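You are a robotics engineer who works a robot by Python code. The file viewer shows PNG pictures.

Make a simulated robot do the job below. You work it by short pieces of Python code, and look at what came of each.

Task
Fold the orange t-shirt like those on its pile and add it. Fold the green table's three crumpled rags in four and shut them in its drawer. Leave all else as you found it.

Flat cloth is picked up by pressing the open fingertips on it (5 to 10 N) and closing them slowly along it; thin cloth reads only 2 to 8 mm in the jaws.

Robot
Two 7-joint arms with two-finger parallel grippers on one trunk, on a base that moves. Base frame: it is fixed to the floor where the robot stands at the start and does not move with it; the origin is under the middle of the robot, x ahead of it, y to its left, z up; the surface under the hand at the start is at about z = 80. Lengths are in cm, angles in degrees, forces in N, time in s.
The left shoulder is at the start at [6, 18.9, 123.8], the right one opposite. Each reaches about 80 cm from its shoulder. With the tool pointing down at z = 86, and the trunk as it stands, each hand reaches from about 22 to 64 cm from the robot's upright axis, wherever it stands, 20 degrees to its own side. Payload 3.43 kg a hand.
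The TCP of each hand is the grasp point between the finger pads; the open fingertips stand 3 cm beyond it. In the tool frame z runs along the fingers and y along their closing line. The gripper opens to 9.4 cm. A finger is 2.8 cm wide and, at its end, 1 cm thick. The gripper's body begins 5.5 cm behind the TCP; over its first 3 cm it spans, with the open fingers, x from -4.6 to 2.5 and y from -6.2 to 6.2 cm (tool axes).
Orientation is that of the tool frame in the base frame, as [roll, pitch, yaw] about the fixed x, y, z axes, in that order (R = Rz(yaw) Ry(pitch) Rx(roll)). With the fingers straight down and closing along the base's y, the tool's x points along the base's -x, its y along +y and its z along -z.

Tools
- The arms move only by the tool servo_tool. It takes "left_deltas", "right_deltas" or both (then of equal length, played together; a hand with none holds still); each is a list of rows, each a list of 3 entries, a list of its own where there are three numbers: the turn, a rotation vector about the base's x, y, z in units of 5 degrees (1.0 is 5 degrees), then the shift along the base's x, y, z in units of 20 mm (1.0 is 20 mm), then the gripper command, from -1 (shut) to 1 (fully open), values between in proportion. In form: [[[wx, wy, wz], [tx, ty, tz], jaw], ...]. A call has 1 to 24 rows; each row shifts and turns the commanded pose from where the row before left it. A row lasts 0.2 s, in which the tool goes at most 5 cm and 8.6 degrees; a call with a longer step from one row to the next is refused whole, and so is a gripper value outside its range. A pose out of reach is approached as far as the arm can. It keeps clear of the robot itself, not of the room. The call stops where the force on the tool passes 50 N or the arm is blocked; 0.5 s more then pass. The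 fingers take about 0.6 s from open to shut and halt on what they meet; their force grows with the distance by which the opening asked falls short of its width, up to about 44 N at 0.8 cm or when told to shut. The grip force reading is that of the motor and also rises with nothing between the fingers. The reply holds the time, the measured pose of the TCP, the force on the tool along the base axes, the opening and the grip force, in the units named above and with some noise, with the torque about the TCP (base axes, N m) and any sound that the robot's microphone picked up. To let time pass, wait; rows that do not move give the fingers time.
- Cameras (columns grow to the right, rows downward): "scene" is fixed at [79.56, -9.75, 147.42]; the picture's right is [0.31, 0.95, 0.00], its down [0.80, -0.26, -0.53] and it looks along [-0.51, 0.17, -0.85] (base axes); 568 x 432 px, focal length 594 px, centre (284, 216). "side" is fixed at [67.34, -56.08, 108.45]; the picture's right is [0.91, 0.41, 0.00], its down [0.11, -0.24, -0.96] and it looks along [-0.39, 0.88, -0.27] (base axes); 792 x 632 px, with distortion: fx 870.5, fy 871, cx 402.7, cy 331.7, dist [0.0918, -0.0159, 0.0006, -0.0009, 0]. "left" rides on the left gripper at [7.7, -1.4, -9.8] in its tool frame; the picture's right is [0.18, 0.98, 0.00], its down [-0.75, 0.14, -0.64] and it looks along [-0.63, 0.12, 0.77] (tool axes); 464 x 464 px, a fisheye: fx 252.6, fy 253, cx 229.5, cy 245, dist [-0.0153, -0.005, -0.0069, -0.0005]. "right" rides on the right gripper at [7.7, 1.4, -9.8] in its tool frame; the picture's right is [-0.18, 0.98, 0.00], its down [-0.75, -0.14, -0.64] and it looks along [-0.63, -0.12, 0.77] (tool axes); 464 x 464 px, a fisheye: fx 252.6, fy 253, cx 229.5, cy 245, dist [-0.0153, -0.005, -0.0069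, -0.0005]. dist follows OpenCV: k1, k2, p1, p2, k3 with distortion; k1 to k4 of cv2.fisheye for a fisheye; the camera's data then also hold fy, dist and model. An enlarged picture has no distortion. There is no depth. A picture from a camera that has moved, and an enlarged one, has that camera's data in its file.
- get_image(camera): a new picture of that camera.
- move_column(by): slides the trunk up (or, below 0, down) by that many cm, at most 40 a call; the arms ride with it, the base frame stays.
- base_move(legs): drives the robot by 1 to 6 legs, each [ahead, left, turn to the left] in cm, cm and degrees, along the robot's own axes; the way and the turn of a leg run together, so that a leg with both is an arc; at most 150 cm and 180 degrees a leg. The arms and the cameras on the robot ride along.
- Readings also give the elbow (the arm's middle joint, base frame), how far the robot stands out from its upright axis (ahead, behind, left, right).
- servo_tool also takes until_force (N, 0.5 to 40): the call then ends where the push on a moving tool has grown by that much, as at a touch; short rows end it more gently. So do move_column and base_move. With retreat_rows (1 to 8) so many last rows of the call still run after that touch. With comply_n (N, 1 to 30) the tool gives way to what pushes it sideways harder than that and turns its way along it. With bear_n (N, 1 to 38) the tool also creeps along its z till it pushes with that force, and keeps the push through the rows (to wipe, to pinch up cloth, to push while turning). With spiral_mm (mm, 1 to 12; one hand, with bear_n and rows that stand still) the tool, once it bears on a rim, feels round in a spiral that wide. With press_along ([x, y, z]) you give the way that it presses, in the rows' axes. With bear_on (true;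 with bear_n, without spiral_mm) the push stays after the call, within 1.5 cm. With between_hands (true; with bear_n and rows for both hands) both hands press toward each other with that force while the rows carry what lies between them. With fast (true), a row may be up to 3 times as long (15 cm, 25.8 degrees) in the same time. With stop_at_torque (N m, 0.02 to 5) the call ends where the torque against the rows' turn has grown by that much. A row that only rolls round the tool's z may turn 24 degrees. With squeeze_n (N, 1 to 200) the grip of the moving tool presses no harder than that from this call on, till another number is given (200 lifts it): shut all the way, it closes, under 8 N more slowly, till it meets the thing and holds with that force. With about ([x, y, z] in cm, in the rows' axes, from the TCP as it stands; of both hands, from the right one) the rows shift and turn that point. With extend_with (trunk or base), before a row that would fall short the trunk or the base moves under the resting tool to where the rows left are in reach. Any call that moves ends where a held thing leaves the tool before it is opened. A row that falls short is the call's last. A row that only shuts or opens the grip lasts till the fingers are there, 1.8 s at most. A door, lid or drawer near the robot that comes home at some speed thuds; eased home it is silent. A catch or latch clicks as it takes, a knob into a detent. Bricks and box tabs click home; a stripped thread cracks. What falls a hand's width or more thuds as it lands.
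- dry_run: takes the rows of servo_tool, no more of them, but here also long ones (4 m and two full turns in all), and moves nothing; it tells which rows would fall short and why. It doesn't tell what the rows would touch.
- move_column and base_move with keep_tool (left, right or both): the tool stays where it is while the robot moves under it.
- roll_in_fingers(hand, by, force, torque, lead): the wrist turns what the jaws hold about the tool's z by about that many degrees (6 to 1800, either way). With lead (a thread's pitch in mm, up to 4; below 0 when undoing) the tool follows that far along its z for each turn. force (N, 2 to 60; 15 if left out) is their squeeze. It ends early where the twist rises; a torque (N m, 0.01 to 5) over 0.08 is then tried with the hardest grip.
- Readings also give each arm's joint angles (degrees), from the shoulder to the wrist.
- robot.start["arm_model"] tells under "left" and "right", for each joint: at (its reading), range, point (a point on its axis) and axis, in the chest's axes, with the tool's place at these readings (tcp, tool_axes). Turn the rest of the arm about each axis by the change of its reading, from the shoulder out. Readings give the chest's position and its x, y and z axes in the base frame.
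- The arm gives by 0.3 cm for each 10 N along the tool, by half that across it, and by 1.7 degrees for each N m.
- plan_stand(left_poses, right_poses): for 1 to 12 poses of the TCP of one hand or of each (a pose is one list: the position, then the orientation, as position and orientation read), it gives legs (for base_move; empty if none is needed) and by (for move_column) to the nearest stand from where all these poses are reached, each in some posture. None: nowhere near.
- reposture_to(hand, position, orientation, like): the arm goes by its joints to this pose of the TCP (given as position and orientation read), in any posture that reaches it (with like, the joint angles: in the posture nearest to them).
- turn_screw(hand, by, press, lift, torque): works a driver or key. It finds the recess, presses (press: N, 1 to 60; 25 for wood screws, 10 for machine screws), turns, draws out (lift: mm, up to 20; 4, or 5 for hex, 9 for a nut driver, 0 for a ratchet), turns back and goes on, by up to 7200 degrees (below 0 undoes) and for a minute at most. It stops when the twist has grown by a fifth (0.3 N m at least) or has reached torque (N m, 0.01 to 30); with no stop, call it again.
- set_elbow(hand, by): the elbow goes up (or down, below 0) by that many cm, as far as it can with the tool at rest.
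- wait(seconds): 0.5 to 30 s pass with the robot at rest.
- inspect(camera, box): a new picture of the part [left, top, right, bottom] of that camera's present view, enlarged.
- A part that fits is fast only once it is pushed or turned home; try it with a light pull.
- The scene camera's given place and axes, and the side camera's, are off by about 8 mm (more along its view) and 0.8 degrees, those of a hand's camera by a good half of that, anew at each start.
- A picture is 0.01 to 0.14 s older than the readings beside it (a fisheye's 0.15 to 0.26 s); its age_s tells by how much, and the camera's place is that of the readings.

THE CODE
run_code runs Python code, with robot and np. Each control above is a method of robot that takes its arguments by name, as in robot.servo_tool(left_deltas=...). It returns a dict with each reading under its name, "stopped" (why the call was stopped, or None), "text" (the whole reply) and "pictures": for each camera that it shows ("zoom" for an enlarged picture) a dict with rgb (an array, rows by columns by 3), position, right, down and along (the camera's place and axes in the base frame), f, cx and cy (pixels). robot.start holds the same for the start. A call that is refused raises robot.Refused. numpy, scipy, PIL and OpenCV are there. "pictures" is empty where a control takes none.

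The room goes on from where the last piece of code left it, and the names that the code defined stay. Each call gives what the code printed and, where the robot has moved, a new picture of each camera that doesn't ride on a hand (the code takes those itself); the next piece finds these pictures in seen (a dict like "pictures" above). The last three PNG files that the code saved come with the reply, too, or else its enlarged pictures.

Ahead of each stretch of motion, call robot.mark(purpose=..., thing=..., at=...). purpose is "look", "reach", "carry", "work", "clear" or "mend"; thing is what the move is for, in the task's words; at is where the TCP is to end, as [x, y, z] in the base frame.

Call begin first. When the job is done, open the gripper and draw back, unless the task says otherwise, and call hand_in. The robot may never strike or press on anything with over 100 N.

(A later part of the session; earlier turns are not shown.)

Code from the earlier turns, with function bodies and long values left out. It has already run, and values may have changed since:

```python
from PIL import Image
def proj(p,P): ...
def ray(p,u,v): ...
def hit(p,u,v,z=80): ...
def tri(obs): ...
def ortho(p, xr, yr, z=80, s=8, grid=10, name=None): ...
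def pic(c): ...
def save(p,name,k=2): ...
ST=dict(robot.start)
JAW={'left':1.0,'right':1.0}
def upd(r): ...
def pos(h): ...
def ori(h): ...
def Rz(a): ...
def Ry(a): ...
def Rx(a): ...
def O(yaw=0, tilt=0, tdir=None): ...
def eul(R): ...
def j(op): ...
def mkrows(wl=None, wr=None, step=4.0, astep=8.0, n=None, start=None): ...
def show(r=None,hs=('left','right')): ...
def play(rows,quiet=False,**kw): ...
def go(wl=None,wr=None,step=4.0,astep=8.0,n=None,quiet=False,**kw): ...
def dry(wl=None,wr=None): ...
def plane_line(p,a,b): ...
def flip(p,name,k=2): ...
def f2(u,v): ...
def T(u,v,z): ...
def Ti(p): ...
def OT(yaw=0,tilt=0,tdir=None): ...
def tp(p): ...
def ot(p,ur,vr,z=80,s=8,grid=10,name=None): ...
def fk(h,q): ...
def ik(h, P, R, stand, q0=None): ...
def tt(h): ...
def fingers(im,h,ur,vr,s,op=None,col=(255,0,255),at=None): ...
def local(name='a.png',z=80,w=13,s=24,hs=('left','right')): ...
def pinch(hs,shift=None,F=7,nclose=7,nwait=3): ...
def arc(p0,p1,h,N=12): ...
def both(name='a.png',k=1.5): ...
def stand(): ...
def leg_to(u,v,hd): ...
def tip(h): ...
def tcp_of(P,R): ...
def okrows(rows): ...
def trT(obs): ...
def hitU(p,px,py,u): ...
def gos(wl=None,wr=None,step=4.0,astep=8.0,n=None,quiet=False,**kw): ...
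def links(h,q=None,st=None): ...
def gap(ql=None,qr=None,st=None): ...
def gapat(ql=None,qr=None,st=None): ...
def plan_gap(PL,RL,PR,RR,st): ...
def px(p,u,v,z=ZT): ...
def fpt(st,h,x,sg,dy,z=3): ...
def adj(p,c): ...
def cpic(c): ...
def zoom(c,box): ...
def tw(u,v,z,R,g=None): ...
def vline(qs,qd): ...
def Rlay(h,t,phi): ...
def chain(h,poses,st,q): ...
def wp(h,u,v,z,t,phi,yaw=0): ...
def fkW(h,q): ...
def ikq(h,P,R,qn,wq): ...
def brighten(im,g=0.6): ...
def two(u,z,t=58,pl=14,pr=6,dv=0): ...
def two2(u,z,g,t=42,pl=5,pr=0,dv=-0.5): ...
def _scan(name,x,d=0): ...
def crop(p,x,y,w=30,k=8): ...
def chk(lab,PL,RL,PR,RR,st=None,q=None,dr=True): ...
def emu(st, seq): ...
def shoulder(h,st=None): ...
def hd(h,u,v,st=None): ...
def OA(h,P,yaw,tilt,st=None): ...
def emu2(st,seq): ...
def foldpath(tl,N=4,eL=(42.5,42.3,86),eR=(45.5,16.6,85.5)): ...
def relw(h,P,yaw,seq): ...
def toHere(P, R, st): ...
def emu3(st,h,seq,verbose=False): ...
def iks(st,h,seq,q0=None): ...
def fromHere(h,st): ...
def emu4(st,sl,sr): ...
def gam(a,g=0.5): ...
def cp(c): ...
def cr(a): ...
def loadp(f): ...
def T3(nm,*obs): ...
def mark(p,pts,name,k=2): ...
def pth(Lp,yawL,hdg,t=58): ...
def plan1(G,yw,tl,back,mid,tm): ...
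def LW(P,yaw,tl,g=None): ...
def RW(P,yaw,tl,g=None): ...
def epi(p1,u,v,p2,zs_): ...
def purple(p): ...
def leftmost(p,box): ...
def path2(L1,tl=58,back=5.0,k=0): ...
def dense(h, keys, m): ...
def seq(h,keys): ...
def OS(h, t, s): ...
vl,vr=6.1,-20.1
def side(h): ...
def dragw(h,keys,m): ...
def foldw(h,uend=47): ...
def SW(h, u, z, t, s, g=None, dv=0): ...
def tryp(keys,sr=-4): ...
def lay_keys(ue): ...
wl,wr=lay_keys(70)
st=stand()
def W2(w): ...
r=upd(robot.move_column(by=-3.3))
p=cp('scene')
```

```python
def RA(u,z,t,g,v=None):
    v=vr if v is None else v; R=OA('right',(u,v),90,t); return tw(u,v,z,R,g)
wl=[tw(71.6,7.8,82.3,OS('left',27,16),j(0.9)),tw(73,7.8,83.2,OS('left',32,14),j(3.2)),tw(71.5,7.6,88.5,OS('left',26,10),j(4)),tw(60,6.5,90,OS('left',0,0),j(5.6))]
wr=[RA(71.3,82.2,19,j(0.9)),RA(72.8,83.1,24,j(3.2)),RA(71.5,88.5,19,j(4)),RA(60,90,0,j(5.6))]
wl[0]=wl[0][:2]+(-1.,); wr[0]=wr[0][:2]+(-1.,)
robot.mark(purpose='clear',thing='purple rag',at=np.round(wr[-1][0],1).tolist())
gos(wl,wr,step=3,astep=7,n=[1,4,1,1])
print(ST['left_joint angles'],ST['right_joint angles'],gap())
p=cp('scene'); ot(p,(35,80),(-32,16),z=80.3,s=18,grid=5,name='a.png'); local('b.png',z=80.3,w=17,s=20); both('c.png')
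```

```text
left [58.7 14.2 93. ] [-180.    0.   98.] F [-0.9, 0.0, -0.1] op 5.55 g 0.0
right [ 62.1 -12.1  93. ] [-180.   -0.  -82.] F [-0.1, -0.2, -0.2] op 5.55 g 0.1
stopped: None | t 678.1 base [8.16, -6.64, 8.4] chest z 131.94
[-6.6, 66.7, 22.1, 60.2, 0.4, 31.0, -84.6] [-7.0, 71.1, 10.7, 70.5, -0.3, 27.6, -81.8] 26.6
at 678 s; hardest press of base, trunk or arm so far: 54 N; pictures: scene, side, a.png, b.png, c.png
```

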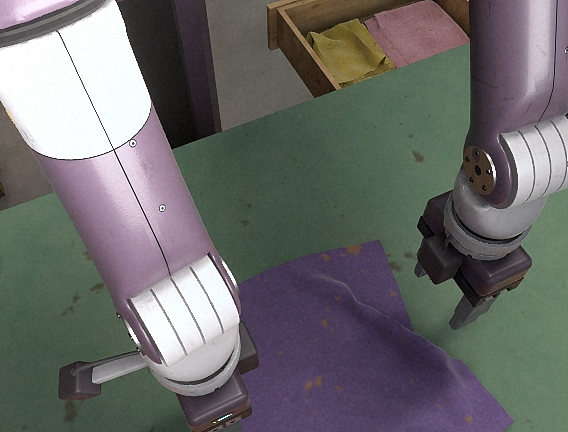

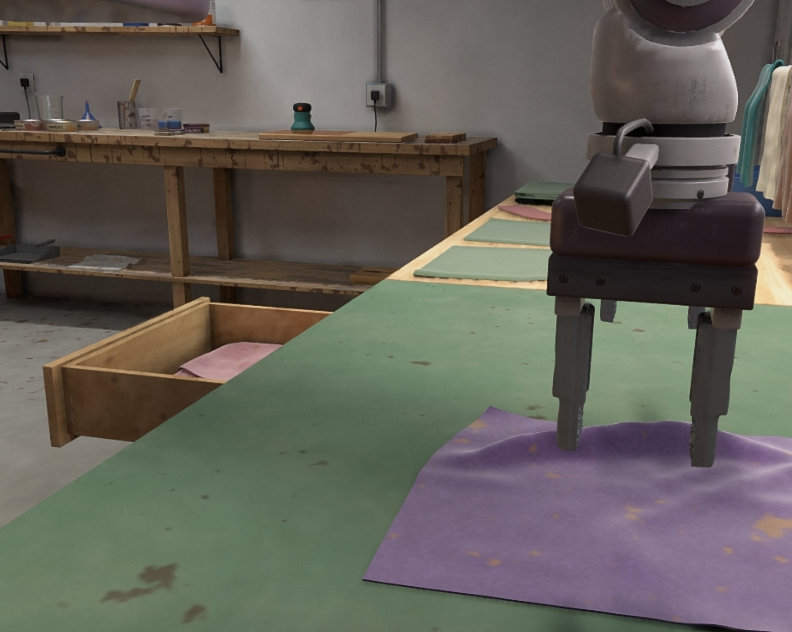

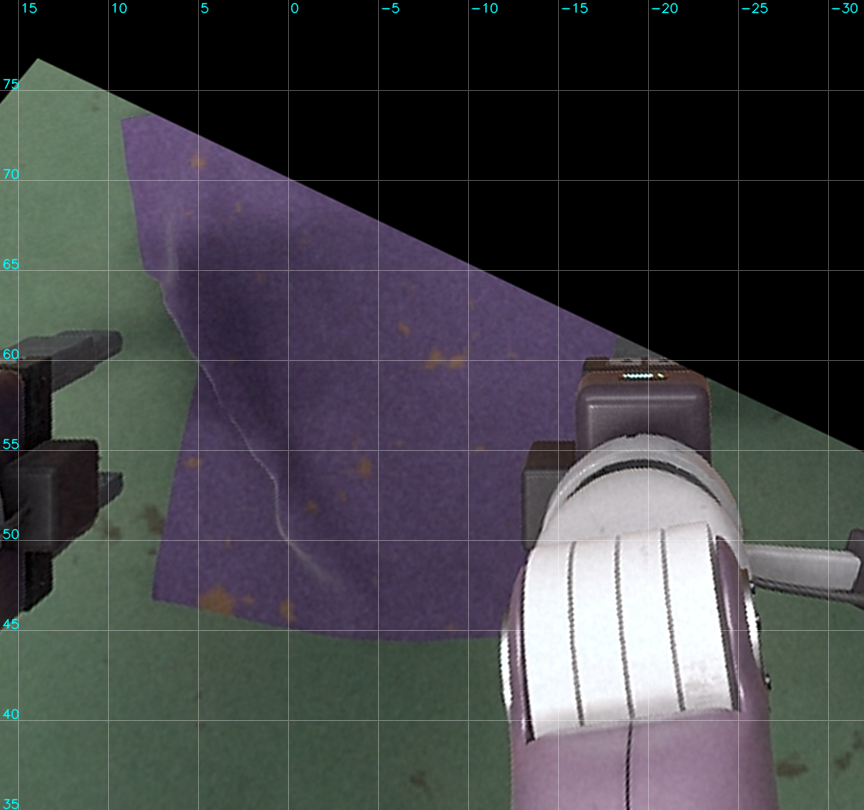

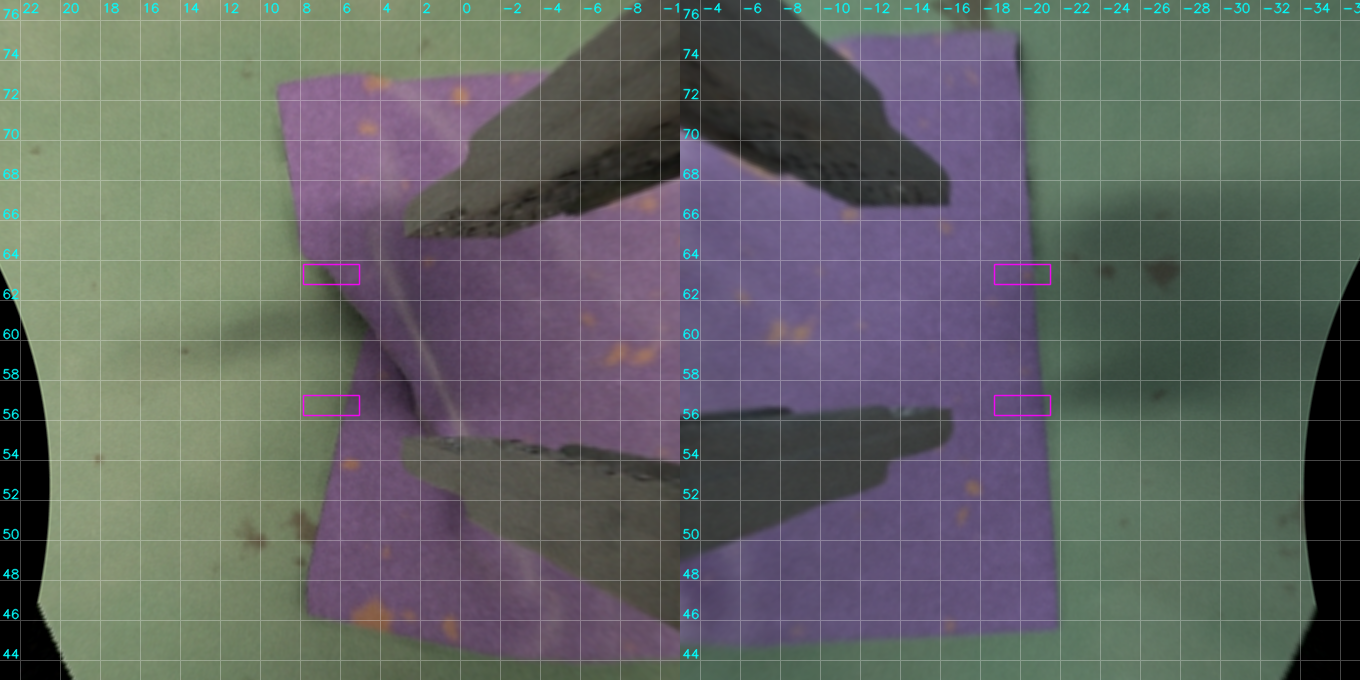

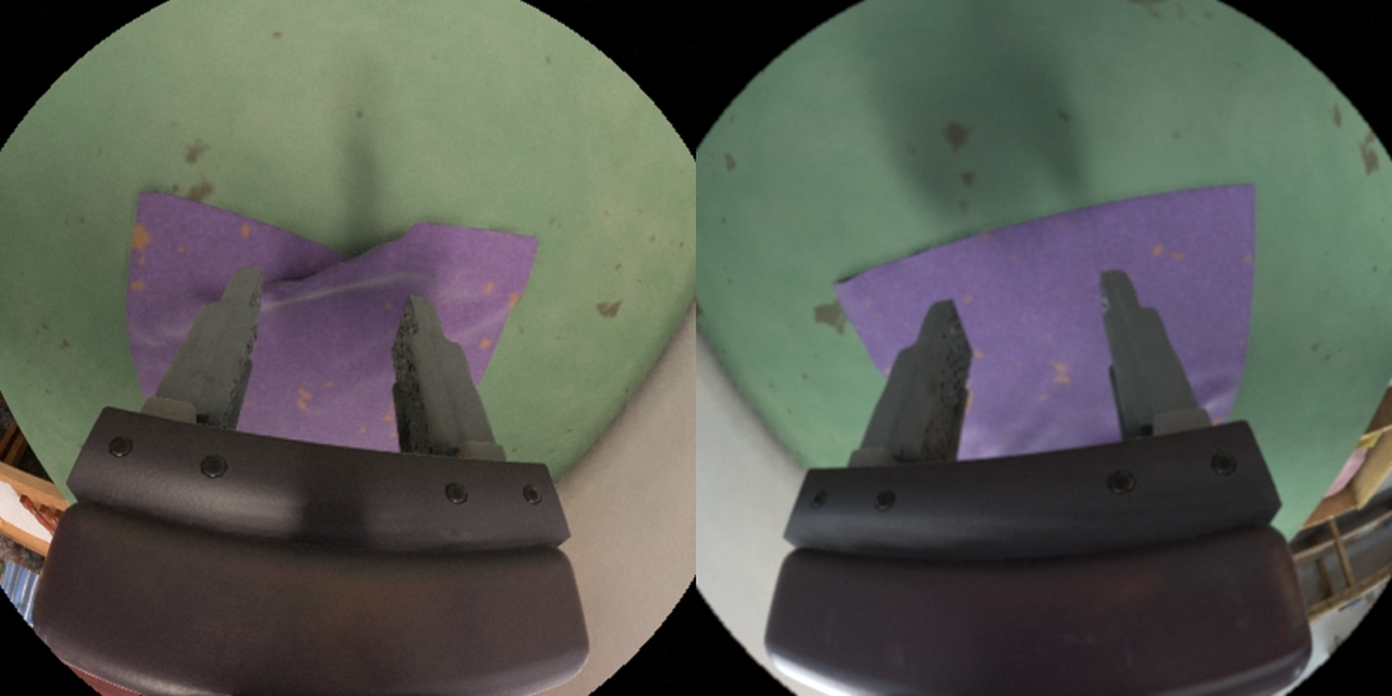

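```python
RL=OT(-100); RR=OT(93.7)
wl=[tw(53,5.3,85.5,OT(-98)),tw(51.4,4.8,82.5,RL),tw(51.4,4.8,80.9,RL)]
wr=[tw(60.1,-19.2,85.5,OT(93)),tw(60.15,-19,82.5,RR),tw(60.15,-19,80.9,RR)]
robot.mark(purpose='work',thing='purple rag',at=np.round(tcp_of(T(48.7,6.3,80.5),RL),1).tolist())
gos(wl,wr,step=2.5,n=[1,2,2])
local('b.png',z=80.3,w=13,s=24)
```

```text
left [50.4 11.5 83.9] [-180.    0.   87.] F [-1.2, 0.0, -0.4] op 5.55 g 0.0
right [ 62.2 -11.   83.9] [180.   0. -79.] F [0.0, 0.0, -0.1] op 5.55 g 0.1
stopped: None | t 680.6 base [8.16, -6.64, 8.4] chest z 131.94
at 681 s; hardest press of base, trunk or arm so far: 54 N; pictures: scene, side, b.png
```

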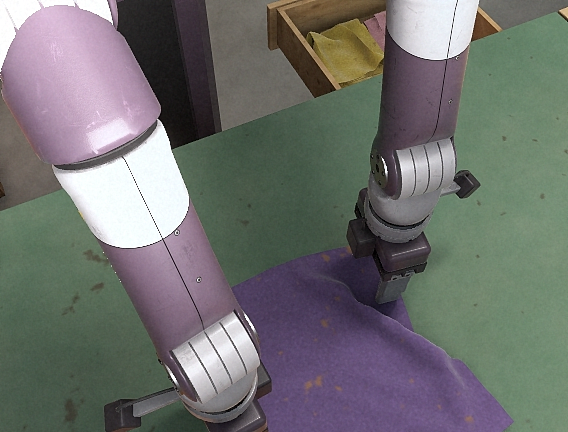

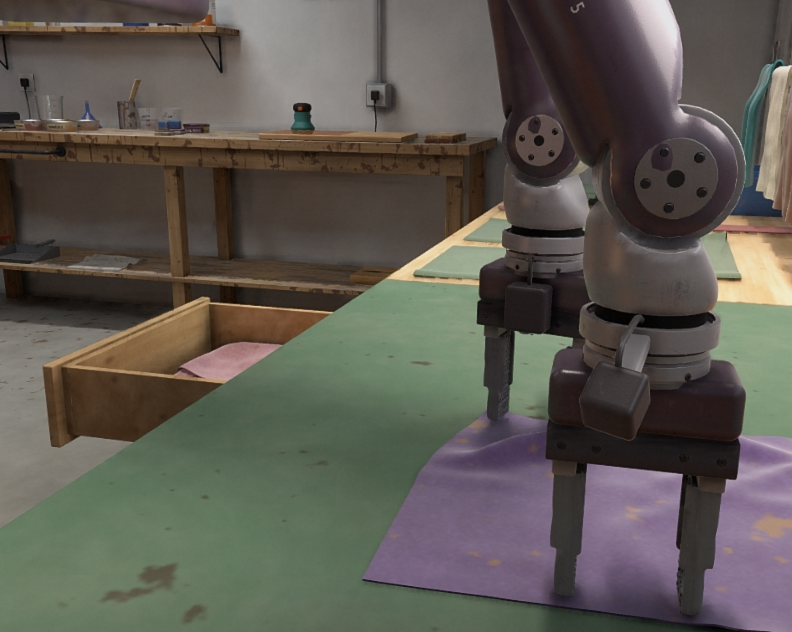

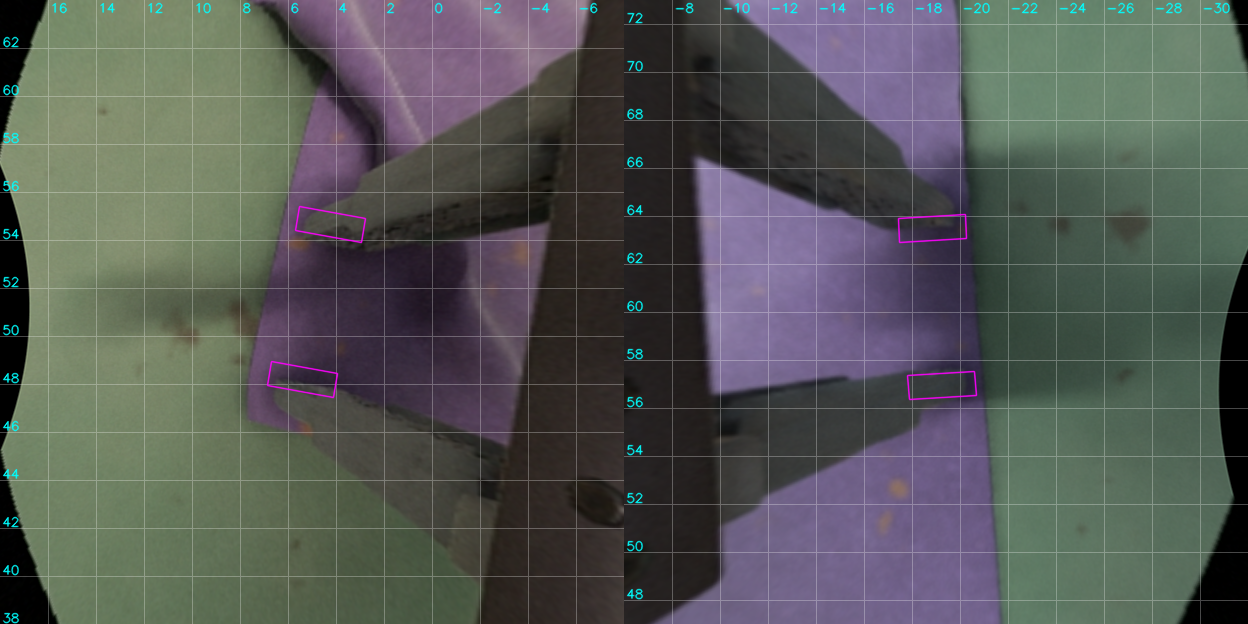

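```python
n=7; dp=T(-2.85,1.5,0)
rows={'left':[[[0,0,0],[0,0,0],JAW['left']]]*3+[[[0,0,14/n/5],(dp/n/2).tolist(),JAW['left']]]*n,'right':[[[0,0,0],[0,0,0],JAW['right']]]*(n+3)}
play(rows,bear_n=5)
print(Ti(tip('left')),Ti(tip('right')))
p=cp('scene'); ot(p,(35,80),(-32,16),z=80.3,s=18,grid=5,name='a.png'); local('b.png',z=80.3,w=15,s=22)
```

```text
left [47.5 12.6 83.3] [180.  -0. 102.] F [0.1, -0.5, 4.5] op 5.55 g 0.0
right [ 62.2 -11.   83.7] [-180.   -0.  -79.] F [-1.1, 0.3, 5.2] op 5.55 g 0.0
stopped: None | t 683.0 base [8.16, -6.64, 8.4] chest z 131.93
[48.73919338  6.26806471 80.30000914] [ 60.28120686 -19.04434502  80.71002285]
at 683 s; hardest press of base, trunk or arm so far: 54 N; pictures: scene, side, a.png, b.png
```

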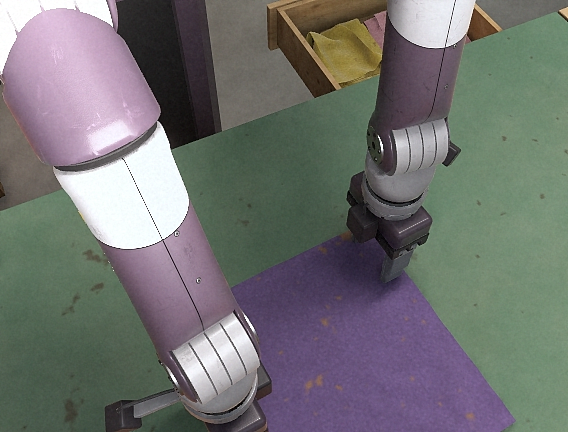

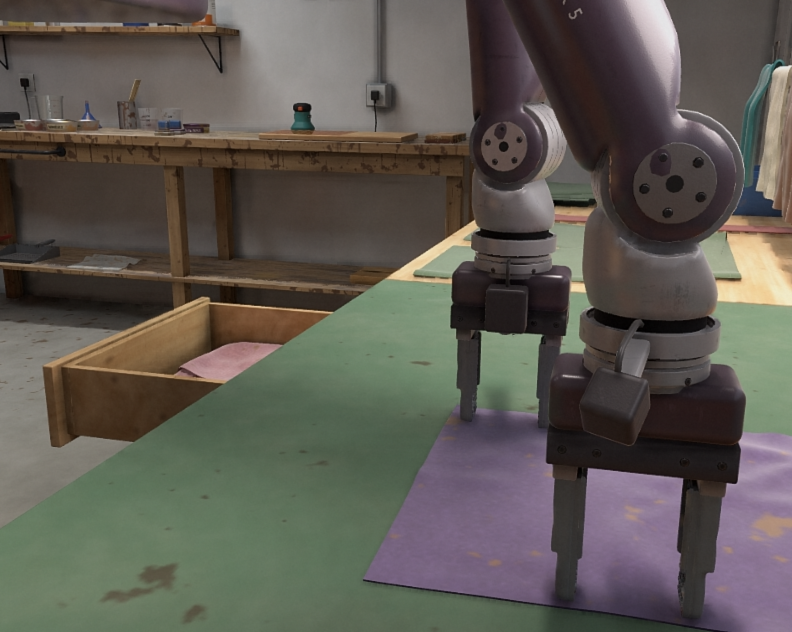

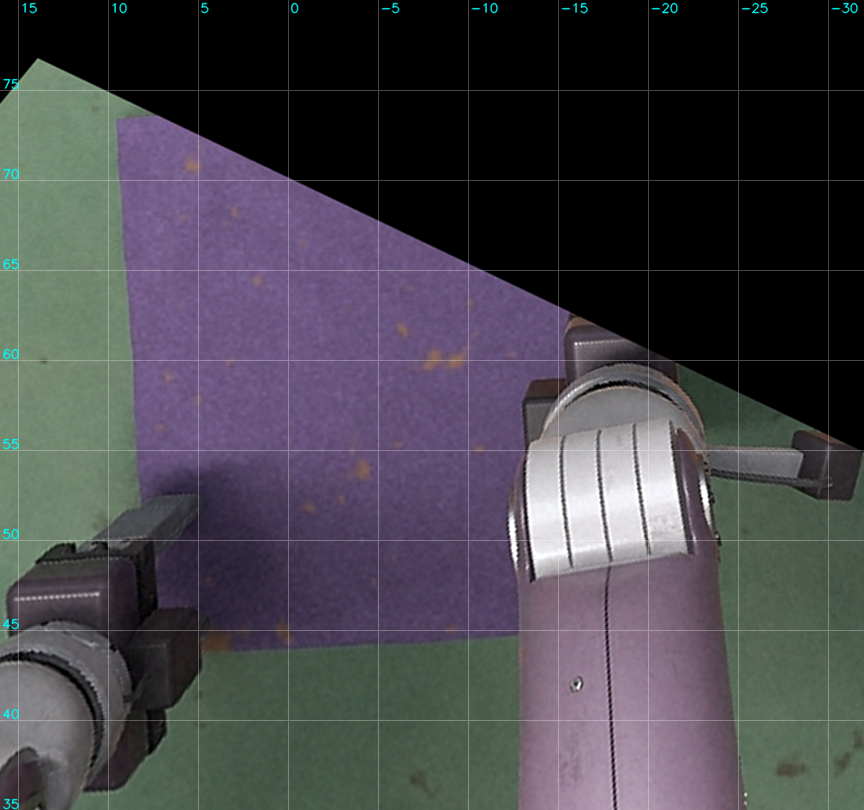

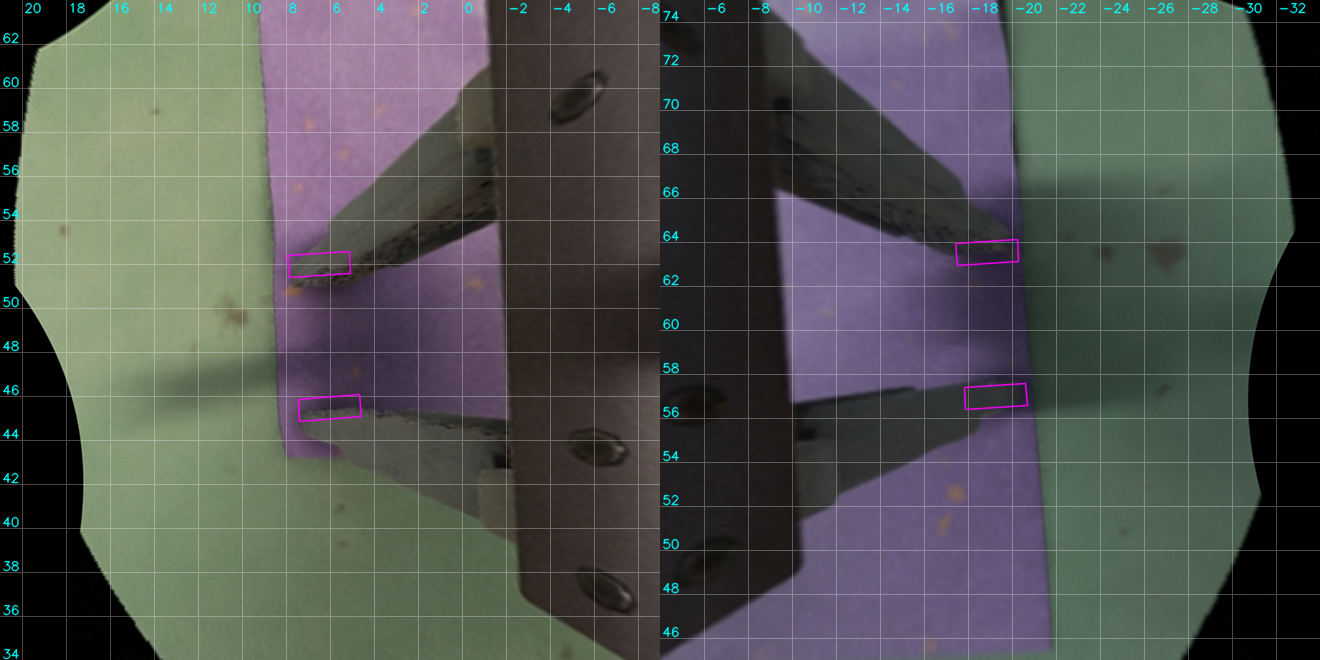

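```python
RL=OT(-86.7)
wl=[tw(49.1,6.3,82.8,RL),tw(58.3,6.9,82.8,RL),tw(58.65,6.95,80.7,RL)]
robot.mark(purpose='reach',thing='purple rag',at=np.round(wl[-1][0],1).tolist())
gos(wl,None,step=3.2,n=[1,1,2])
local('b.png',z=80.3,w=17,s=20)
```

```text
left [57.1 14.6 83.5] [-180.    0.  101.] F [-0.9, -0.2, -0.3] op 5.55 g 0.1
stopped: None | t 684.6 base [8.16, -6.64, 8.4] chest z 131.92
at 685 s; hardest press of base, trunk or arm so far: 54 N; pictures: scene, side, b.png
```

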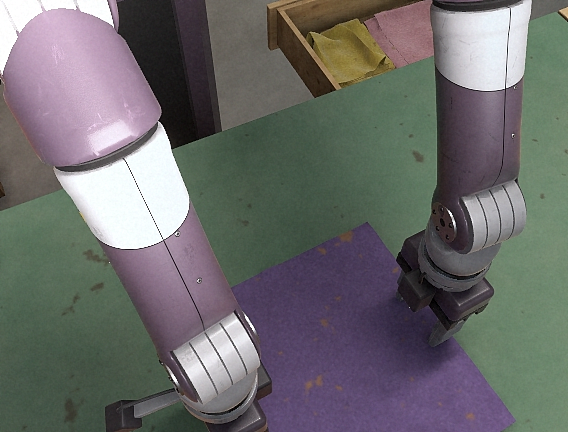

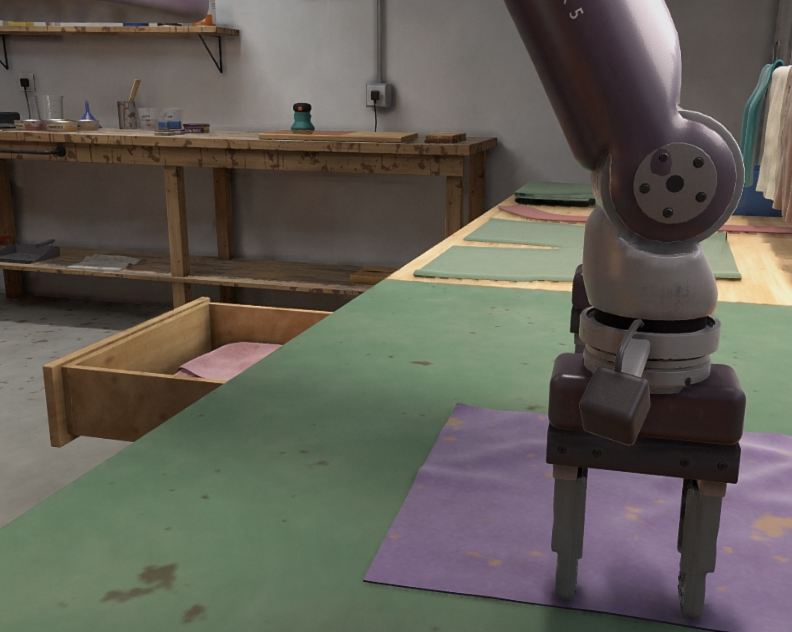

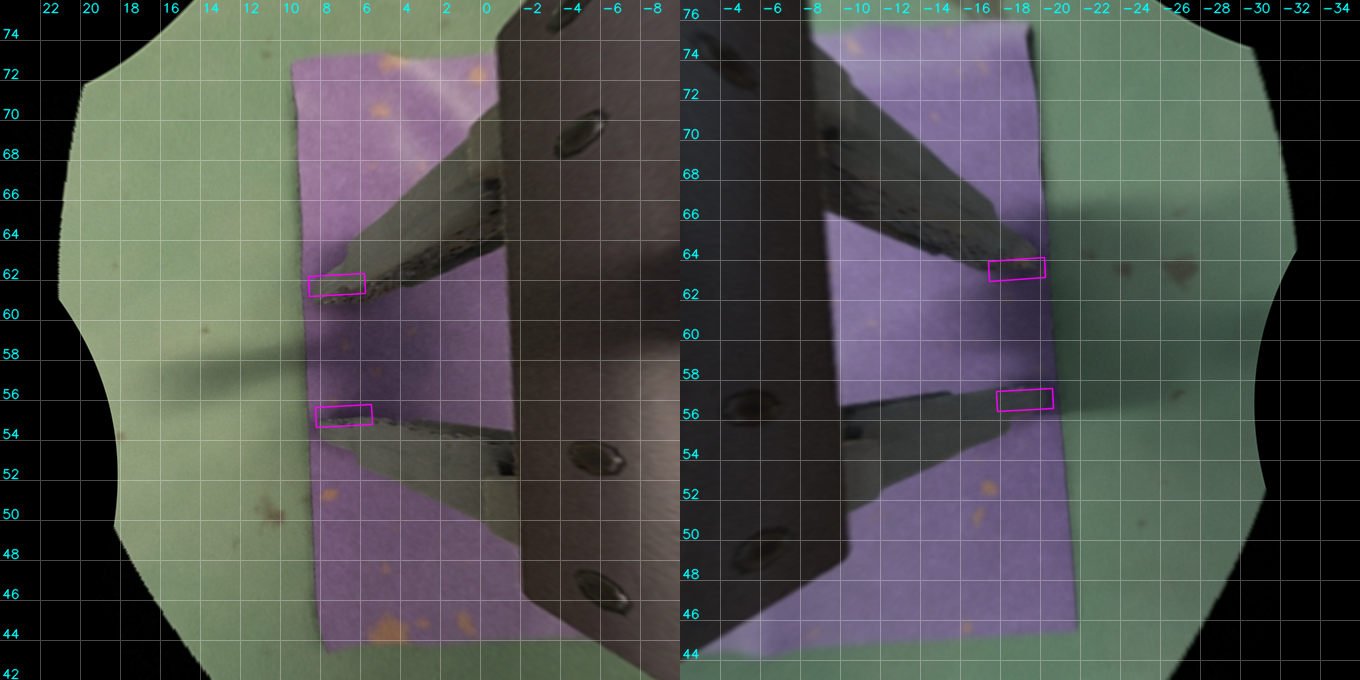

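```python
robot.mark(purpose='work',thing='purple rag',at=np.round(pos('right'),1).tolist())
pinch(('left','right'),F=7,nclose=7,nwait=2)
print(Ti(tip('left')),Ti(tip('right')))
local('b.png',z=80.3,w=17,s=20); both('c.png')
```

```text
left [57.1 14.5 83.4] [-180.    0.  101.] F [-1.5, 0.5, 7.4] op 0.22 g 44.2
right [ 62.2 -11.   83.7] [-180.    0.  -79.] F [0.1, -0.3, 6.4] op 0.22 g 44.5
stopped: None | t 687.5 base [8.16, -6.64, 8.4] chest z 131.93
[58.52787605  6.95003774 80.35      ] [ 60.29863434 -18.98095564  80.68001828]
at 688 s; hardest press of base, trunk or arm so far: 54 N; pictures: scene, side, b.png, c.png
```

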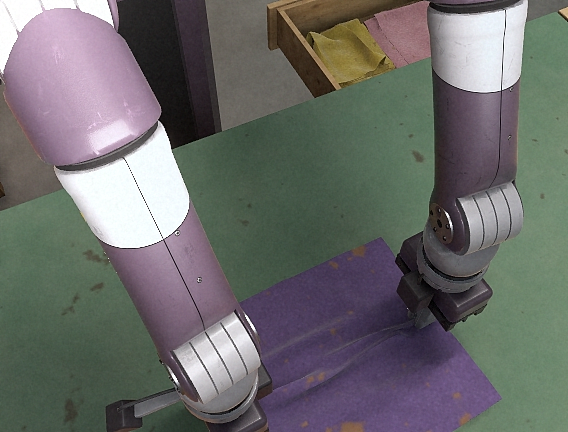

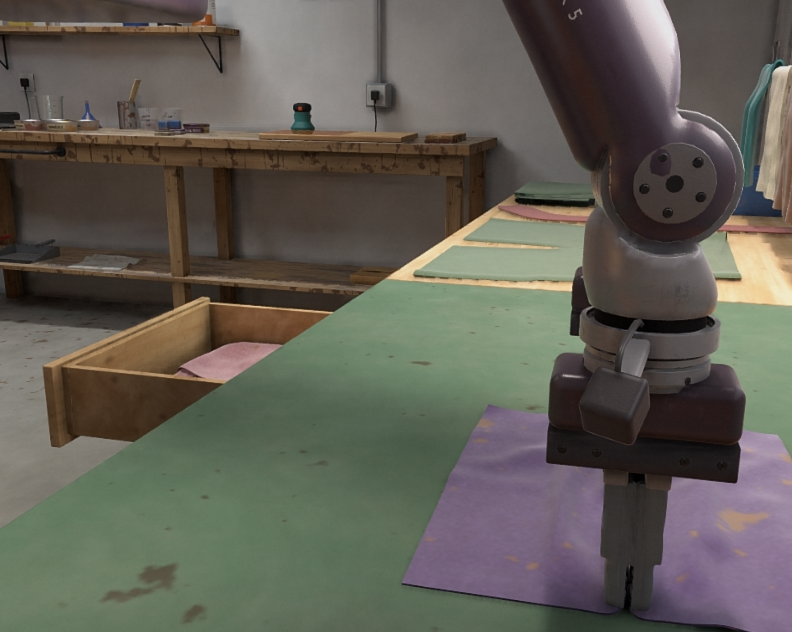

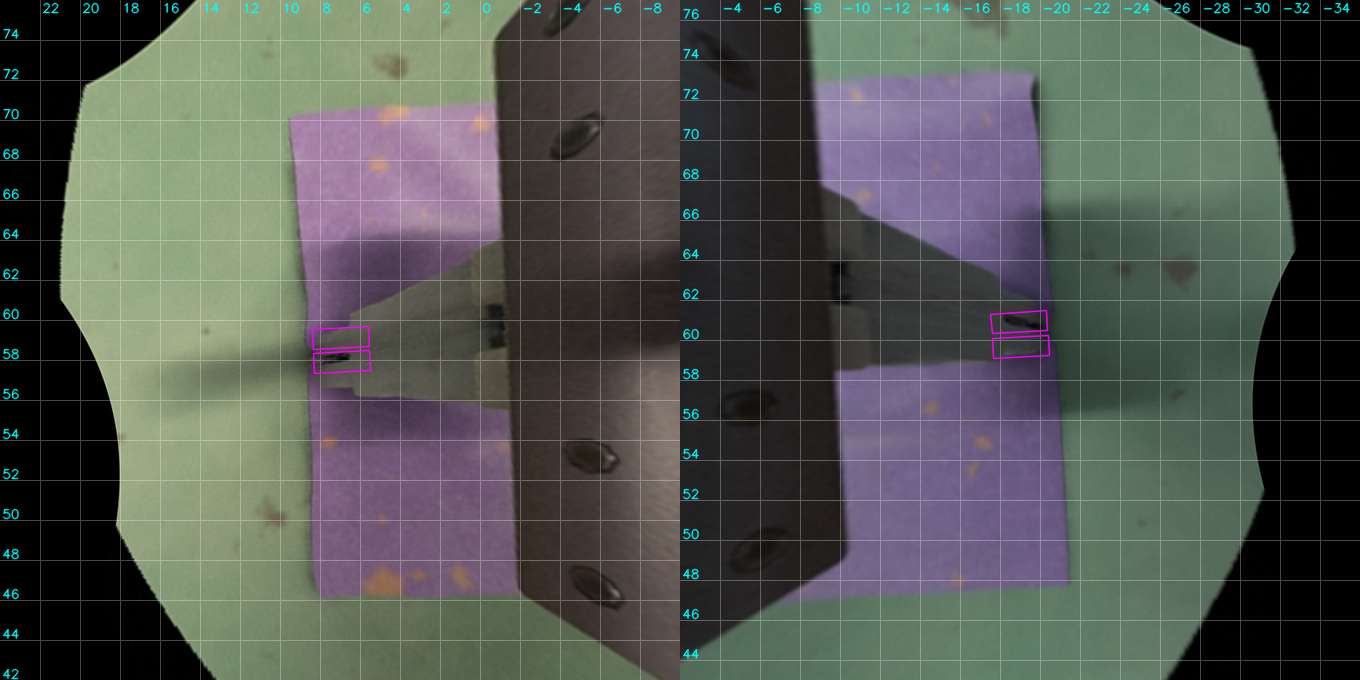

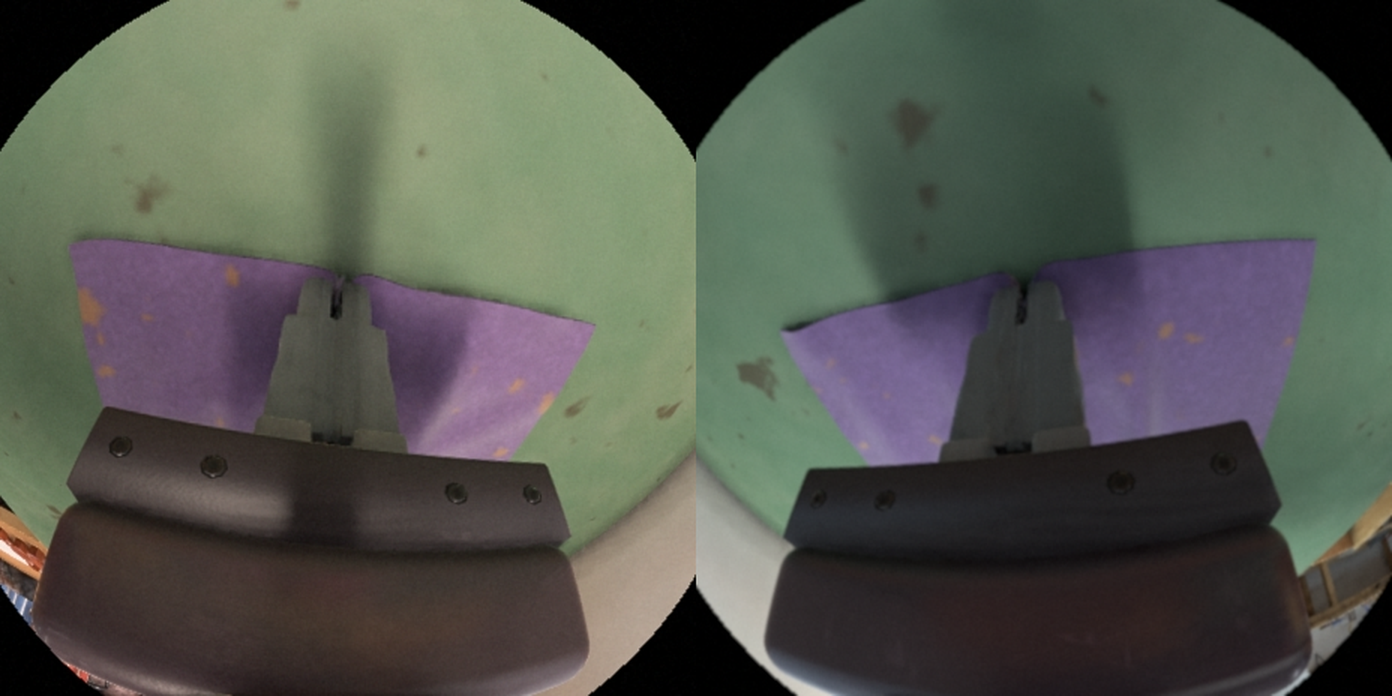

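```python
vl,vr=7.0,-19.1
def fw(h,keys,m):
    v=vl if h=='left' else vr; yw=-90 if h=='left' else 90; dz=-0.2 if h=='left' else 0.1
    return dense(h,[(u,v,z+dz,yw,t) for u,z,t in keys],m)
L=Ti(tip('left')); Rr=Ti(tip('right'))
wl=dense('left',[(*L,-86.7,0),(L[0]+0.3,7,88,-88,0),(61.5,vl,95.2,-90,8)],[3,3])
wr=dense('right',[(*Rr,93.7,0),(Rr[0]-0.1,-19.05,88.3,92,0),(61.5,vr,95.5,90,8)],[3,3])
robot.mark(purpose='work',thing='purple rag',at=np.round(wr[-1][0],1).tolist())
gos(wl,wr)
print(ST['left_joint angles'],ST['right_joint angles'])
fk=[(61.5,95.4,8),(60,91.5,15),(55,89.5,22),(49.5,86,28)]
fl=fw('left',fk,[2,3,3])+[tw(45.5,vl,83.1,OS('left',32,0)),tw(43.5,vl,81.8,OS('left',35,0))]
fr=fw('right',fk,[2,3,3])+[tw(45.5,vr,83.3,OS('right',32,-2)),tw(43.5,vr,82.0,OS('right',35,0))]
print(okrows(mkrows(fl,fr,2.5))); both('c.png')
```

```text
left [59.6 15.  98. ] [172.   1.  97.] F [-1.2, -0.1, -0.1] op 0.22 g 44.1
right [ 63.  -11.1  98.2] [-173.    1.  -82.] F [0.1, 0.1, -0.3] op 0.22 g 44.0
stopped: None | t 689.2 base [8.16, -6.64, 8.4] chest z 131.94
[-5.9, 54.5, 26.7, 69.1, 0.0, 21.8, -85.1] [-7.7, 59.4, 14.6, 78.6, 0.4, 19.8, -82.1]
True
at 689 s; hardest press of base, trunk or arm so far: 54 N; pictures: scene, side, c.png
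```

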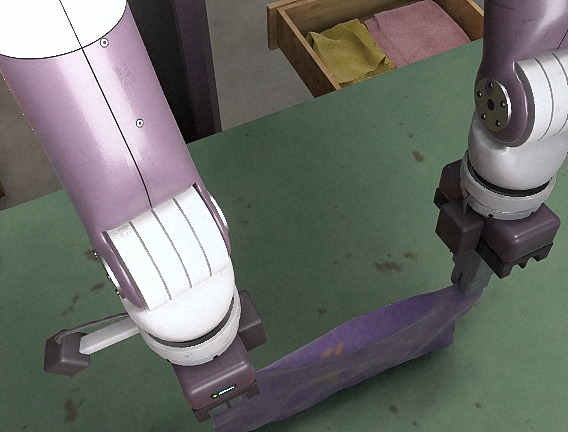

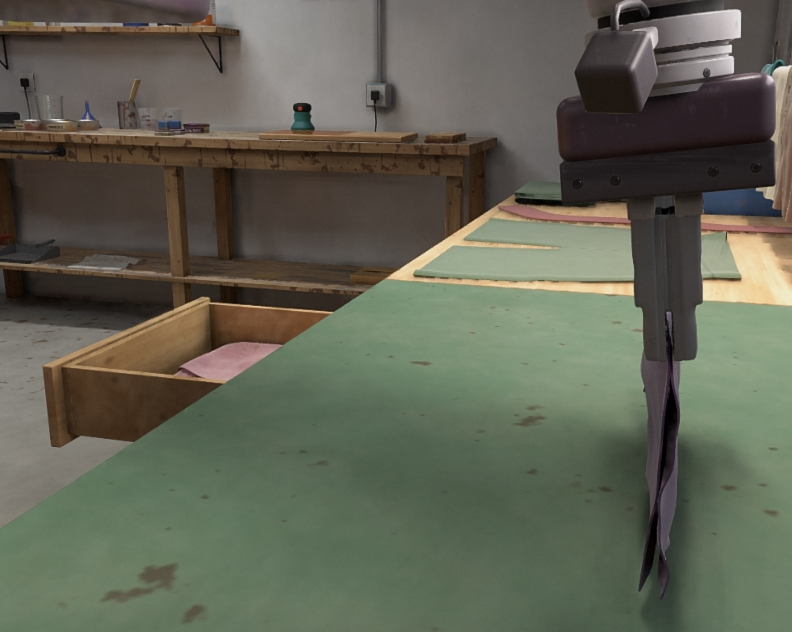

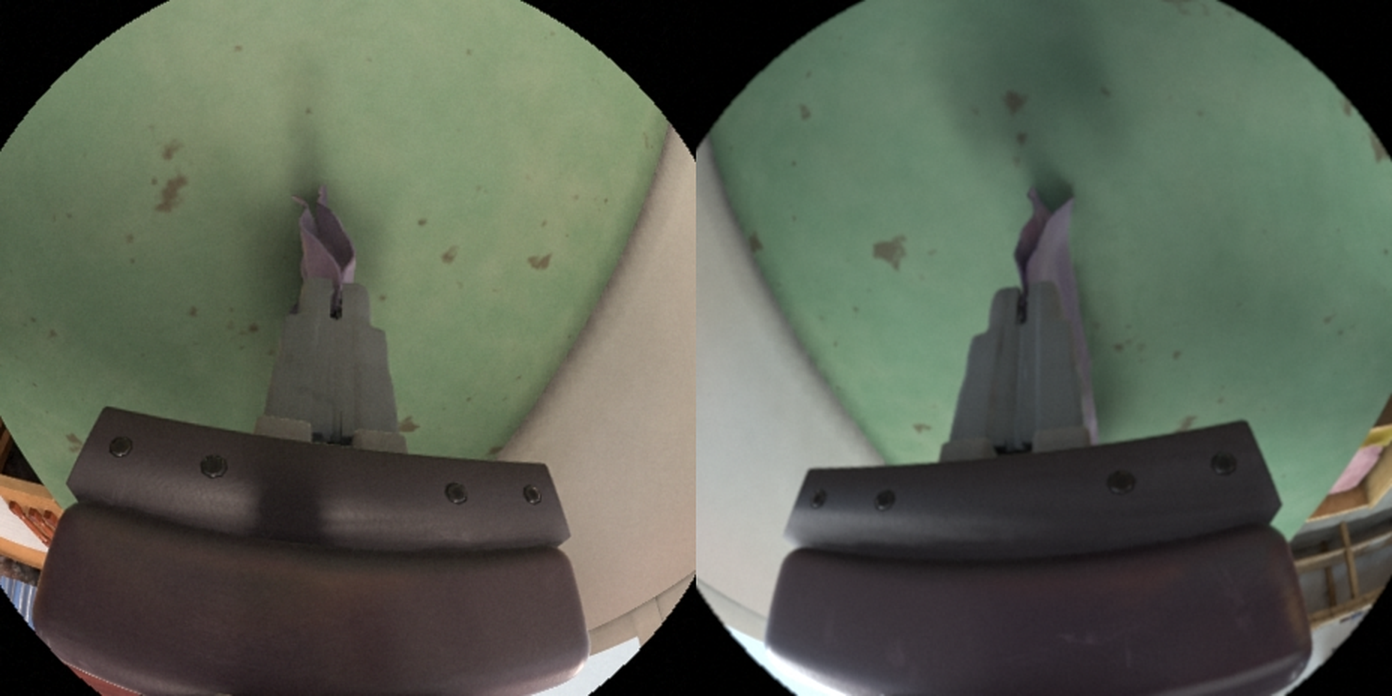

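```python
fk=[(61.5,95.4,8),(59.3,92,15),(54.5,89.3,22),(49.5,86,28)]
fl=fw('left',fk,[2,3,3])+[tw(45.5,vl,83.1,OS('left',32,0)),tw(43.5,vl,81.8,OS('left',35,0))]
fr=fw('right',fk,[2,3,3])+[tw(45.5,vr,83.3,OS('right',32,-2)),tw(43.5,vr,82.0,OS('right',35,0))]
robot.mark(purpose='work',thing='purple rag',at=np.round(fr[-1][0],1).tolist())
gos(fl,fr,step=2.5)
print(ST['left_joint angles'],ST['right_joint angles'],gap())
p=cp('scene'); ot(p,(30,70),(-30,16),z=80.5,s=20,grid=5,name='a.png'); both('c.png')
```

```text
left [40.4 12.4 84.3] [145.   0.  98.] F [-1.3, 0.0, -0.4] op 0.22 g 43.6
right [ 43.8 -13.6  84.4] [-145.    0.  -83.] F [0.1, 0.1, 0.6] op 0.22 g 44.2
stopped: None | t 692.7 base [8.16, -6.64, 8.4] chest z 131.66
[-14.5, 56.6, 72.5, 70.3, 9.2, -54.4, -84.1] [-22.9, 73.1, 41.4, 94.4, 15.2, -62.7, -77.1] 21.2
at 693 s; hardest press of base, trunk or arm so far: 54 N; pictures: scene, side, a.png, c.png
```

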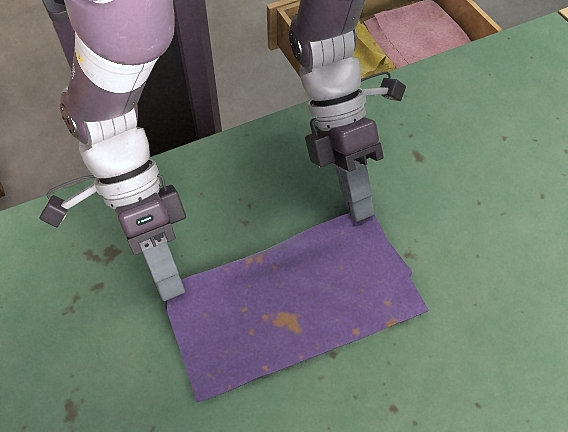

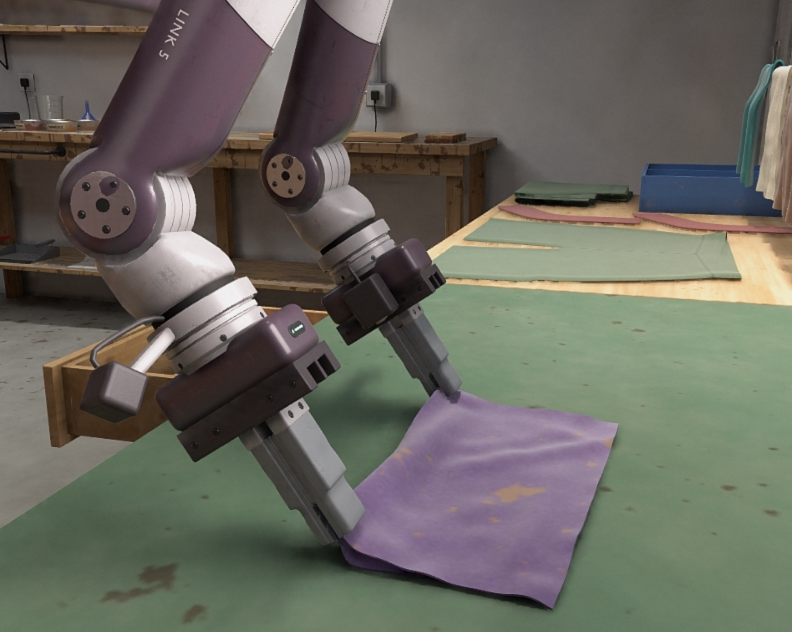

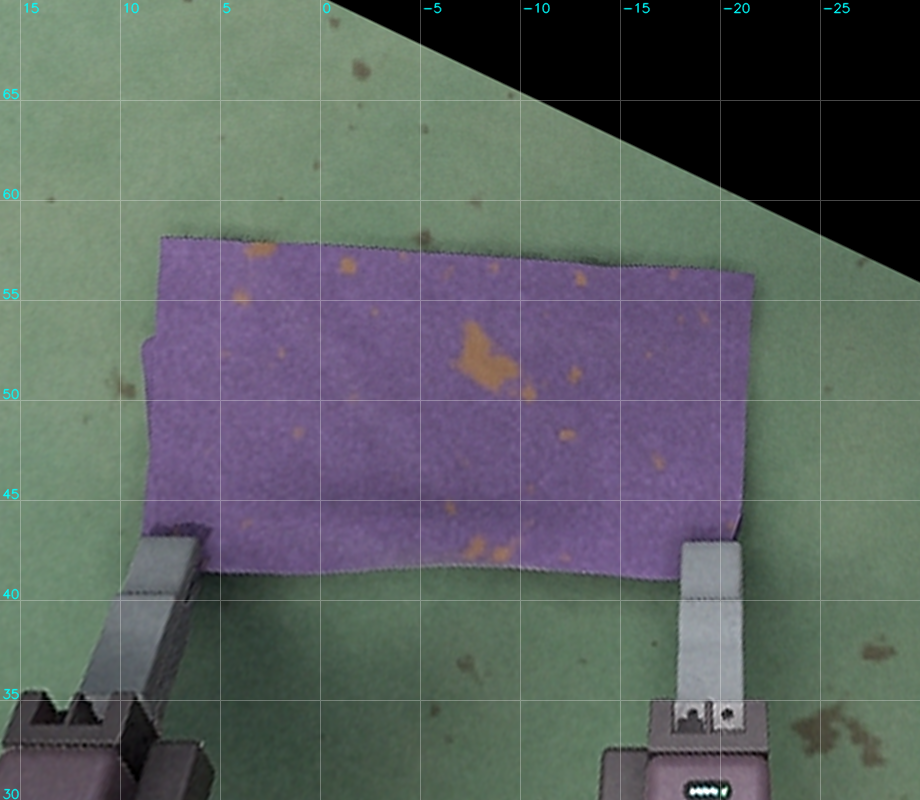

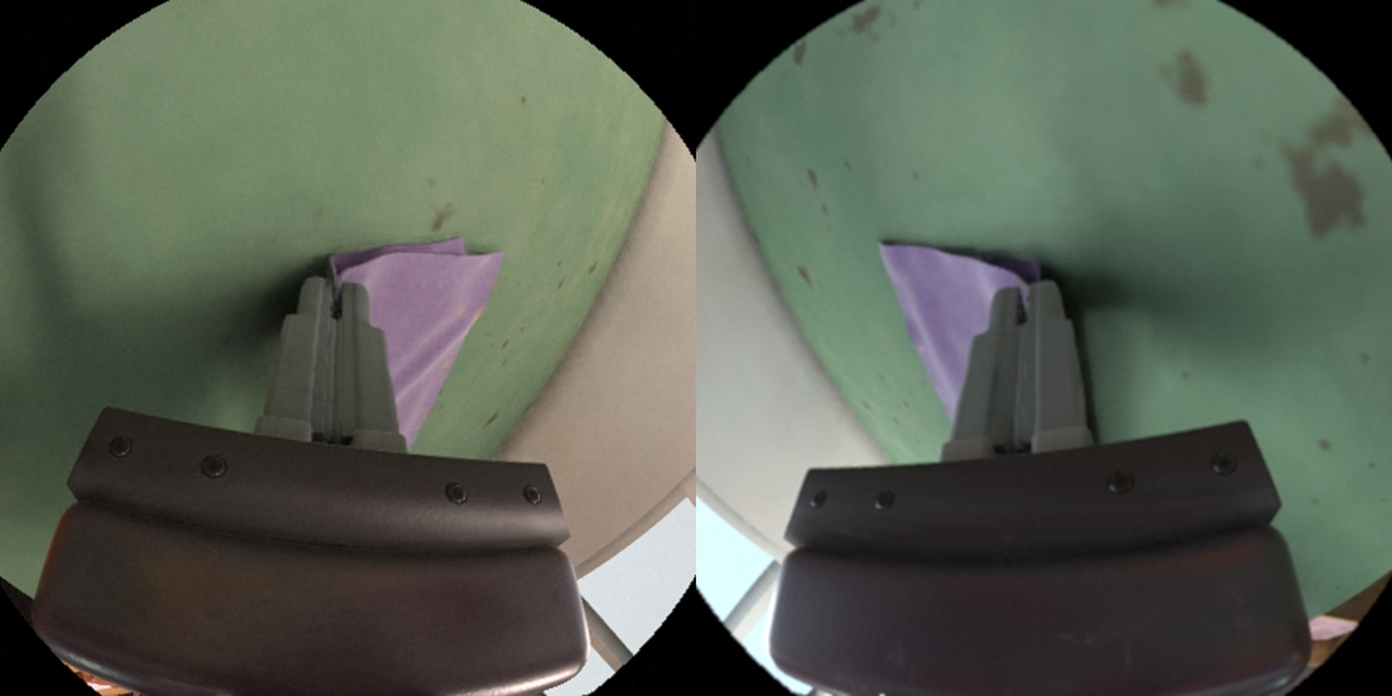

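```python
zl=zoom('left',[200,130,350,260]); Image.fromarray(gam(zl['rgb'],0.7)).resize((928,928),Image.LANCZOS).save('a.png')
zs=zoom('scene',[330,190,450,330]); Image.fromarray(zs['rgb']).resize((1136,864),Image.LANCZOS).save('b.png')
zd=zoom('side',[330,380,640,620]); Image.fromarray(gam(zd['rgb'],0.7)).resize((1188,948),Image.LANCZOS).save('c.png')
```

```text
at 693 s; hardest press of base, trunk or arm so far: 54 N; pictures: a.png, b.png, c.png
```

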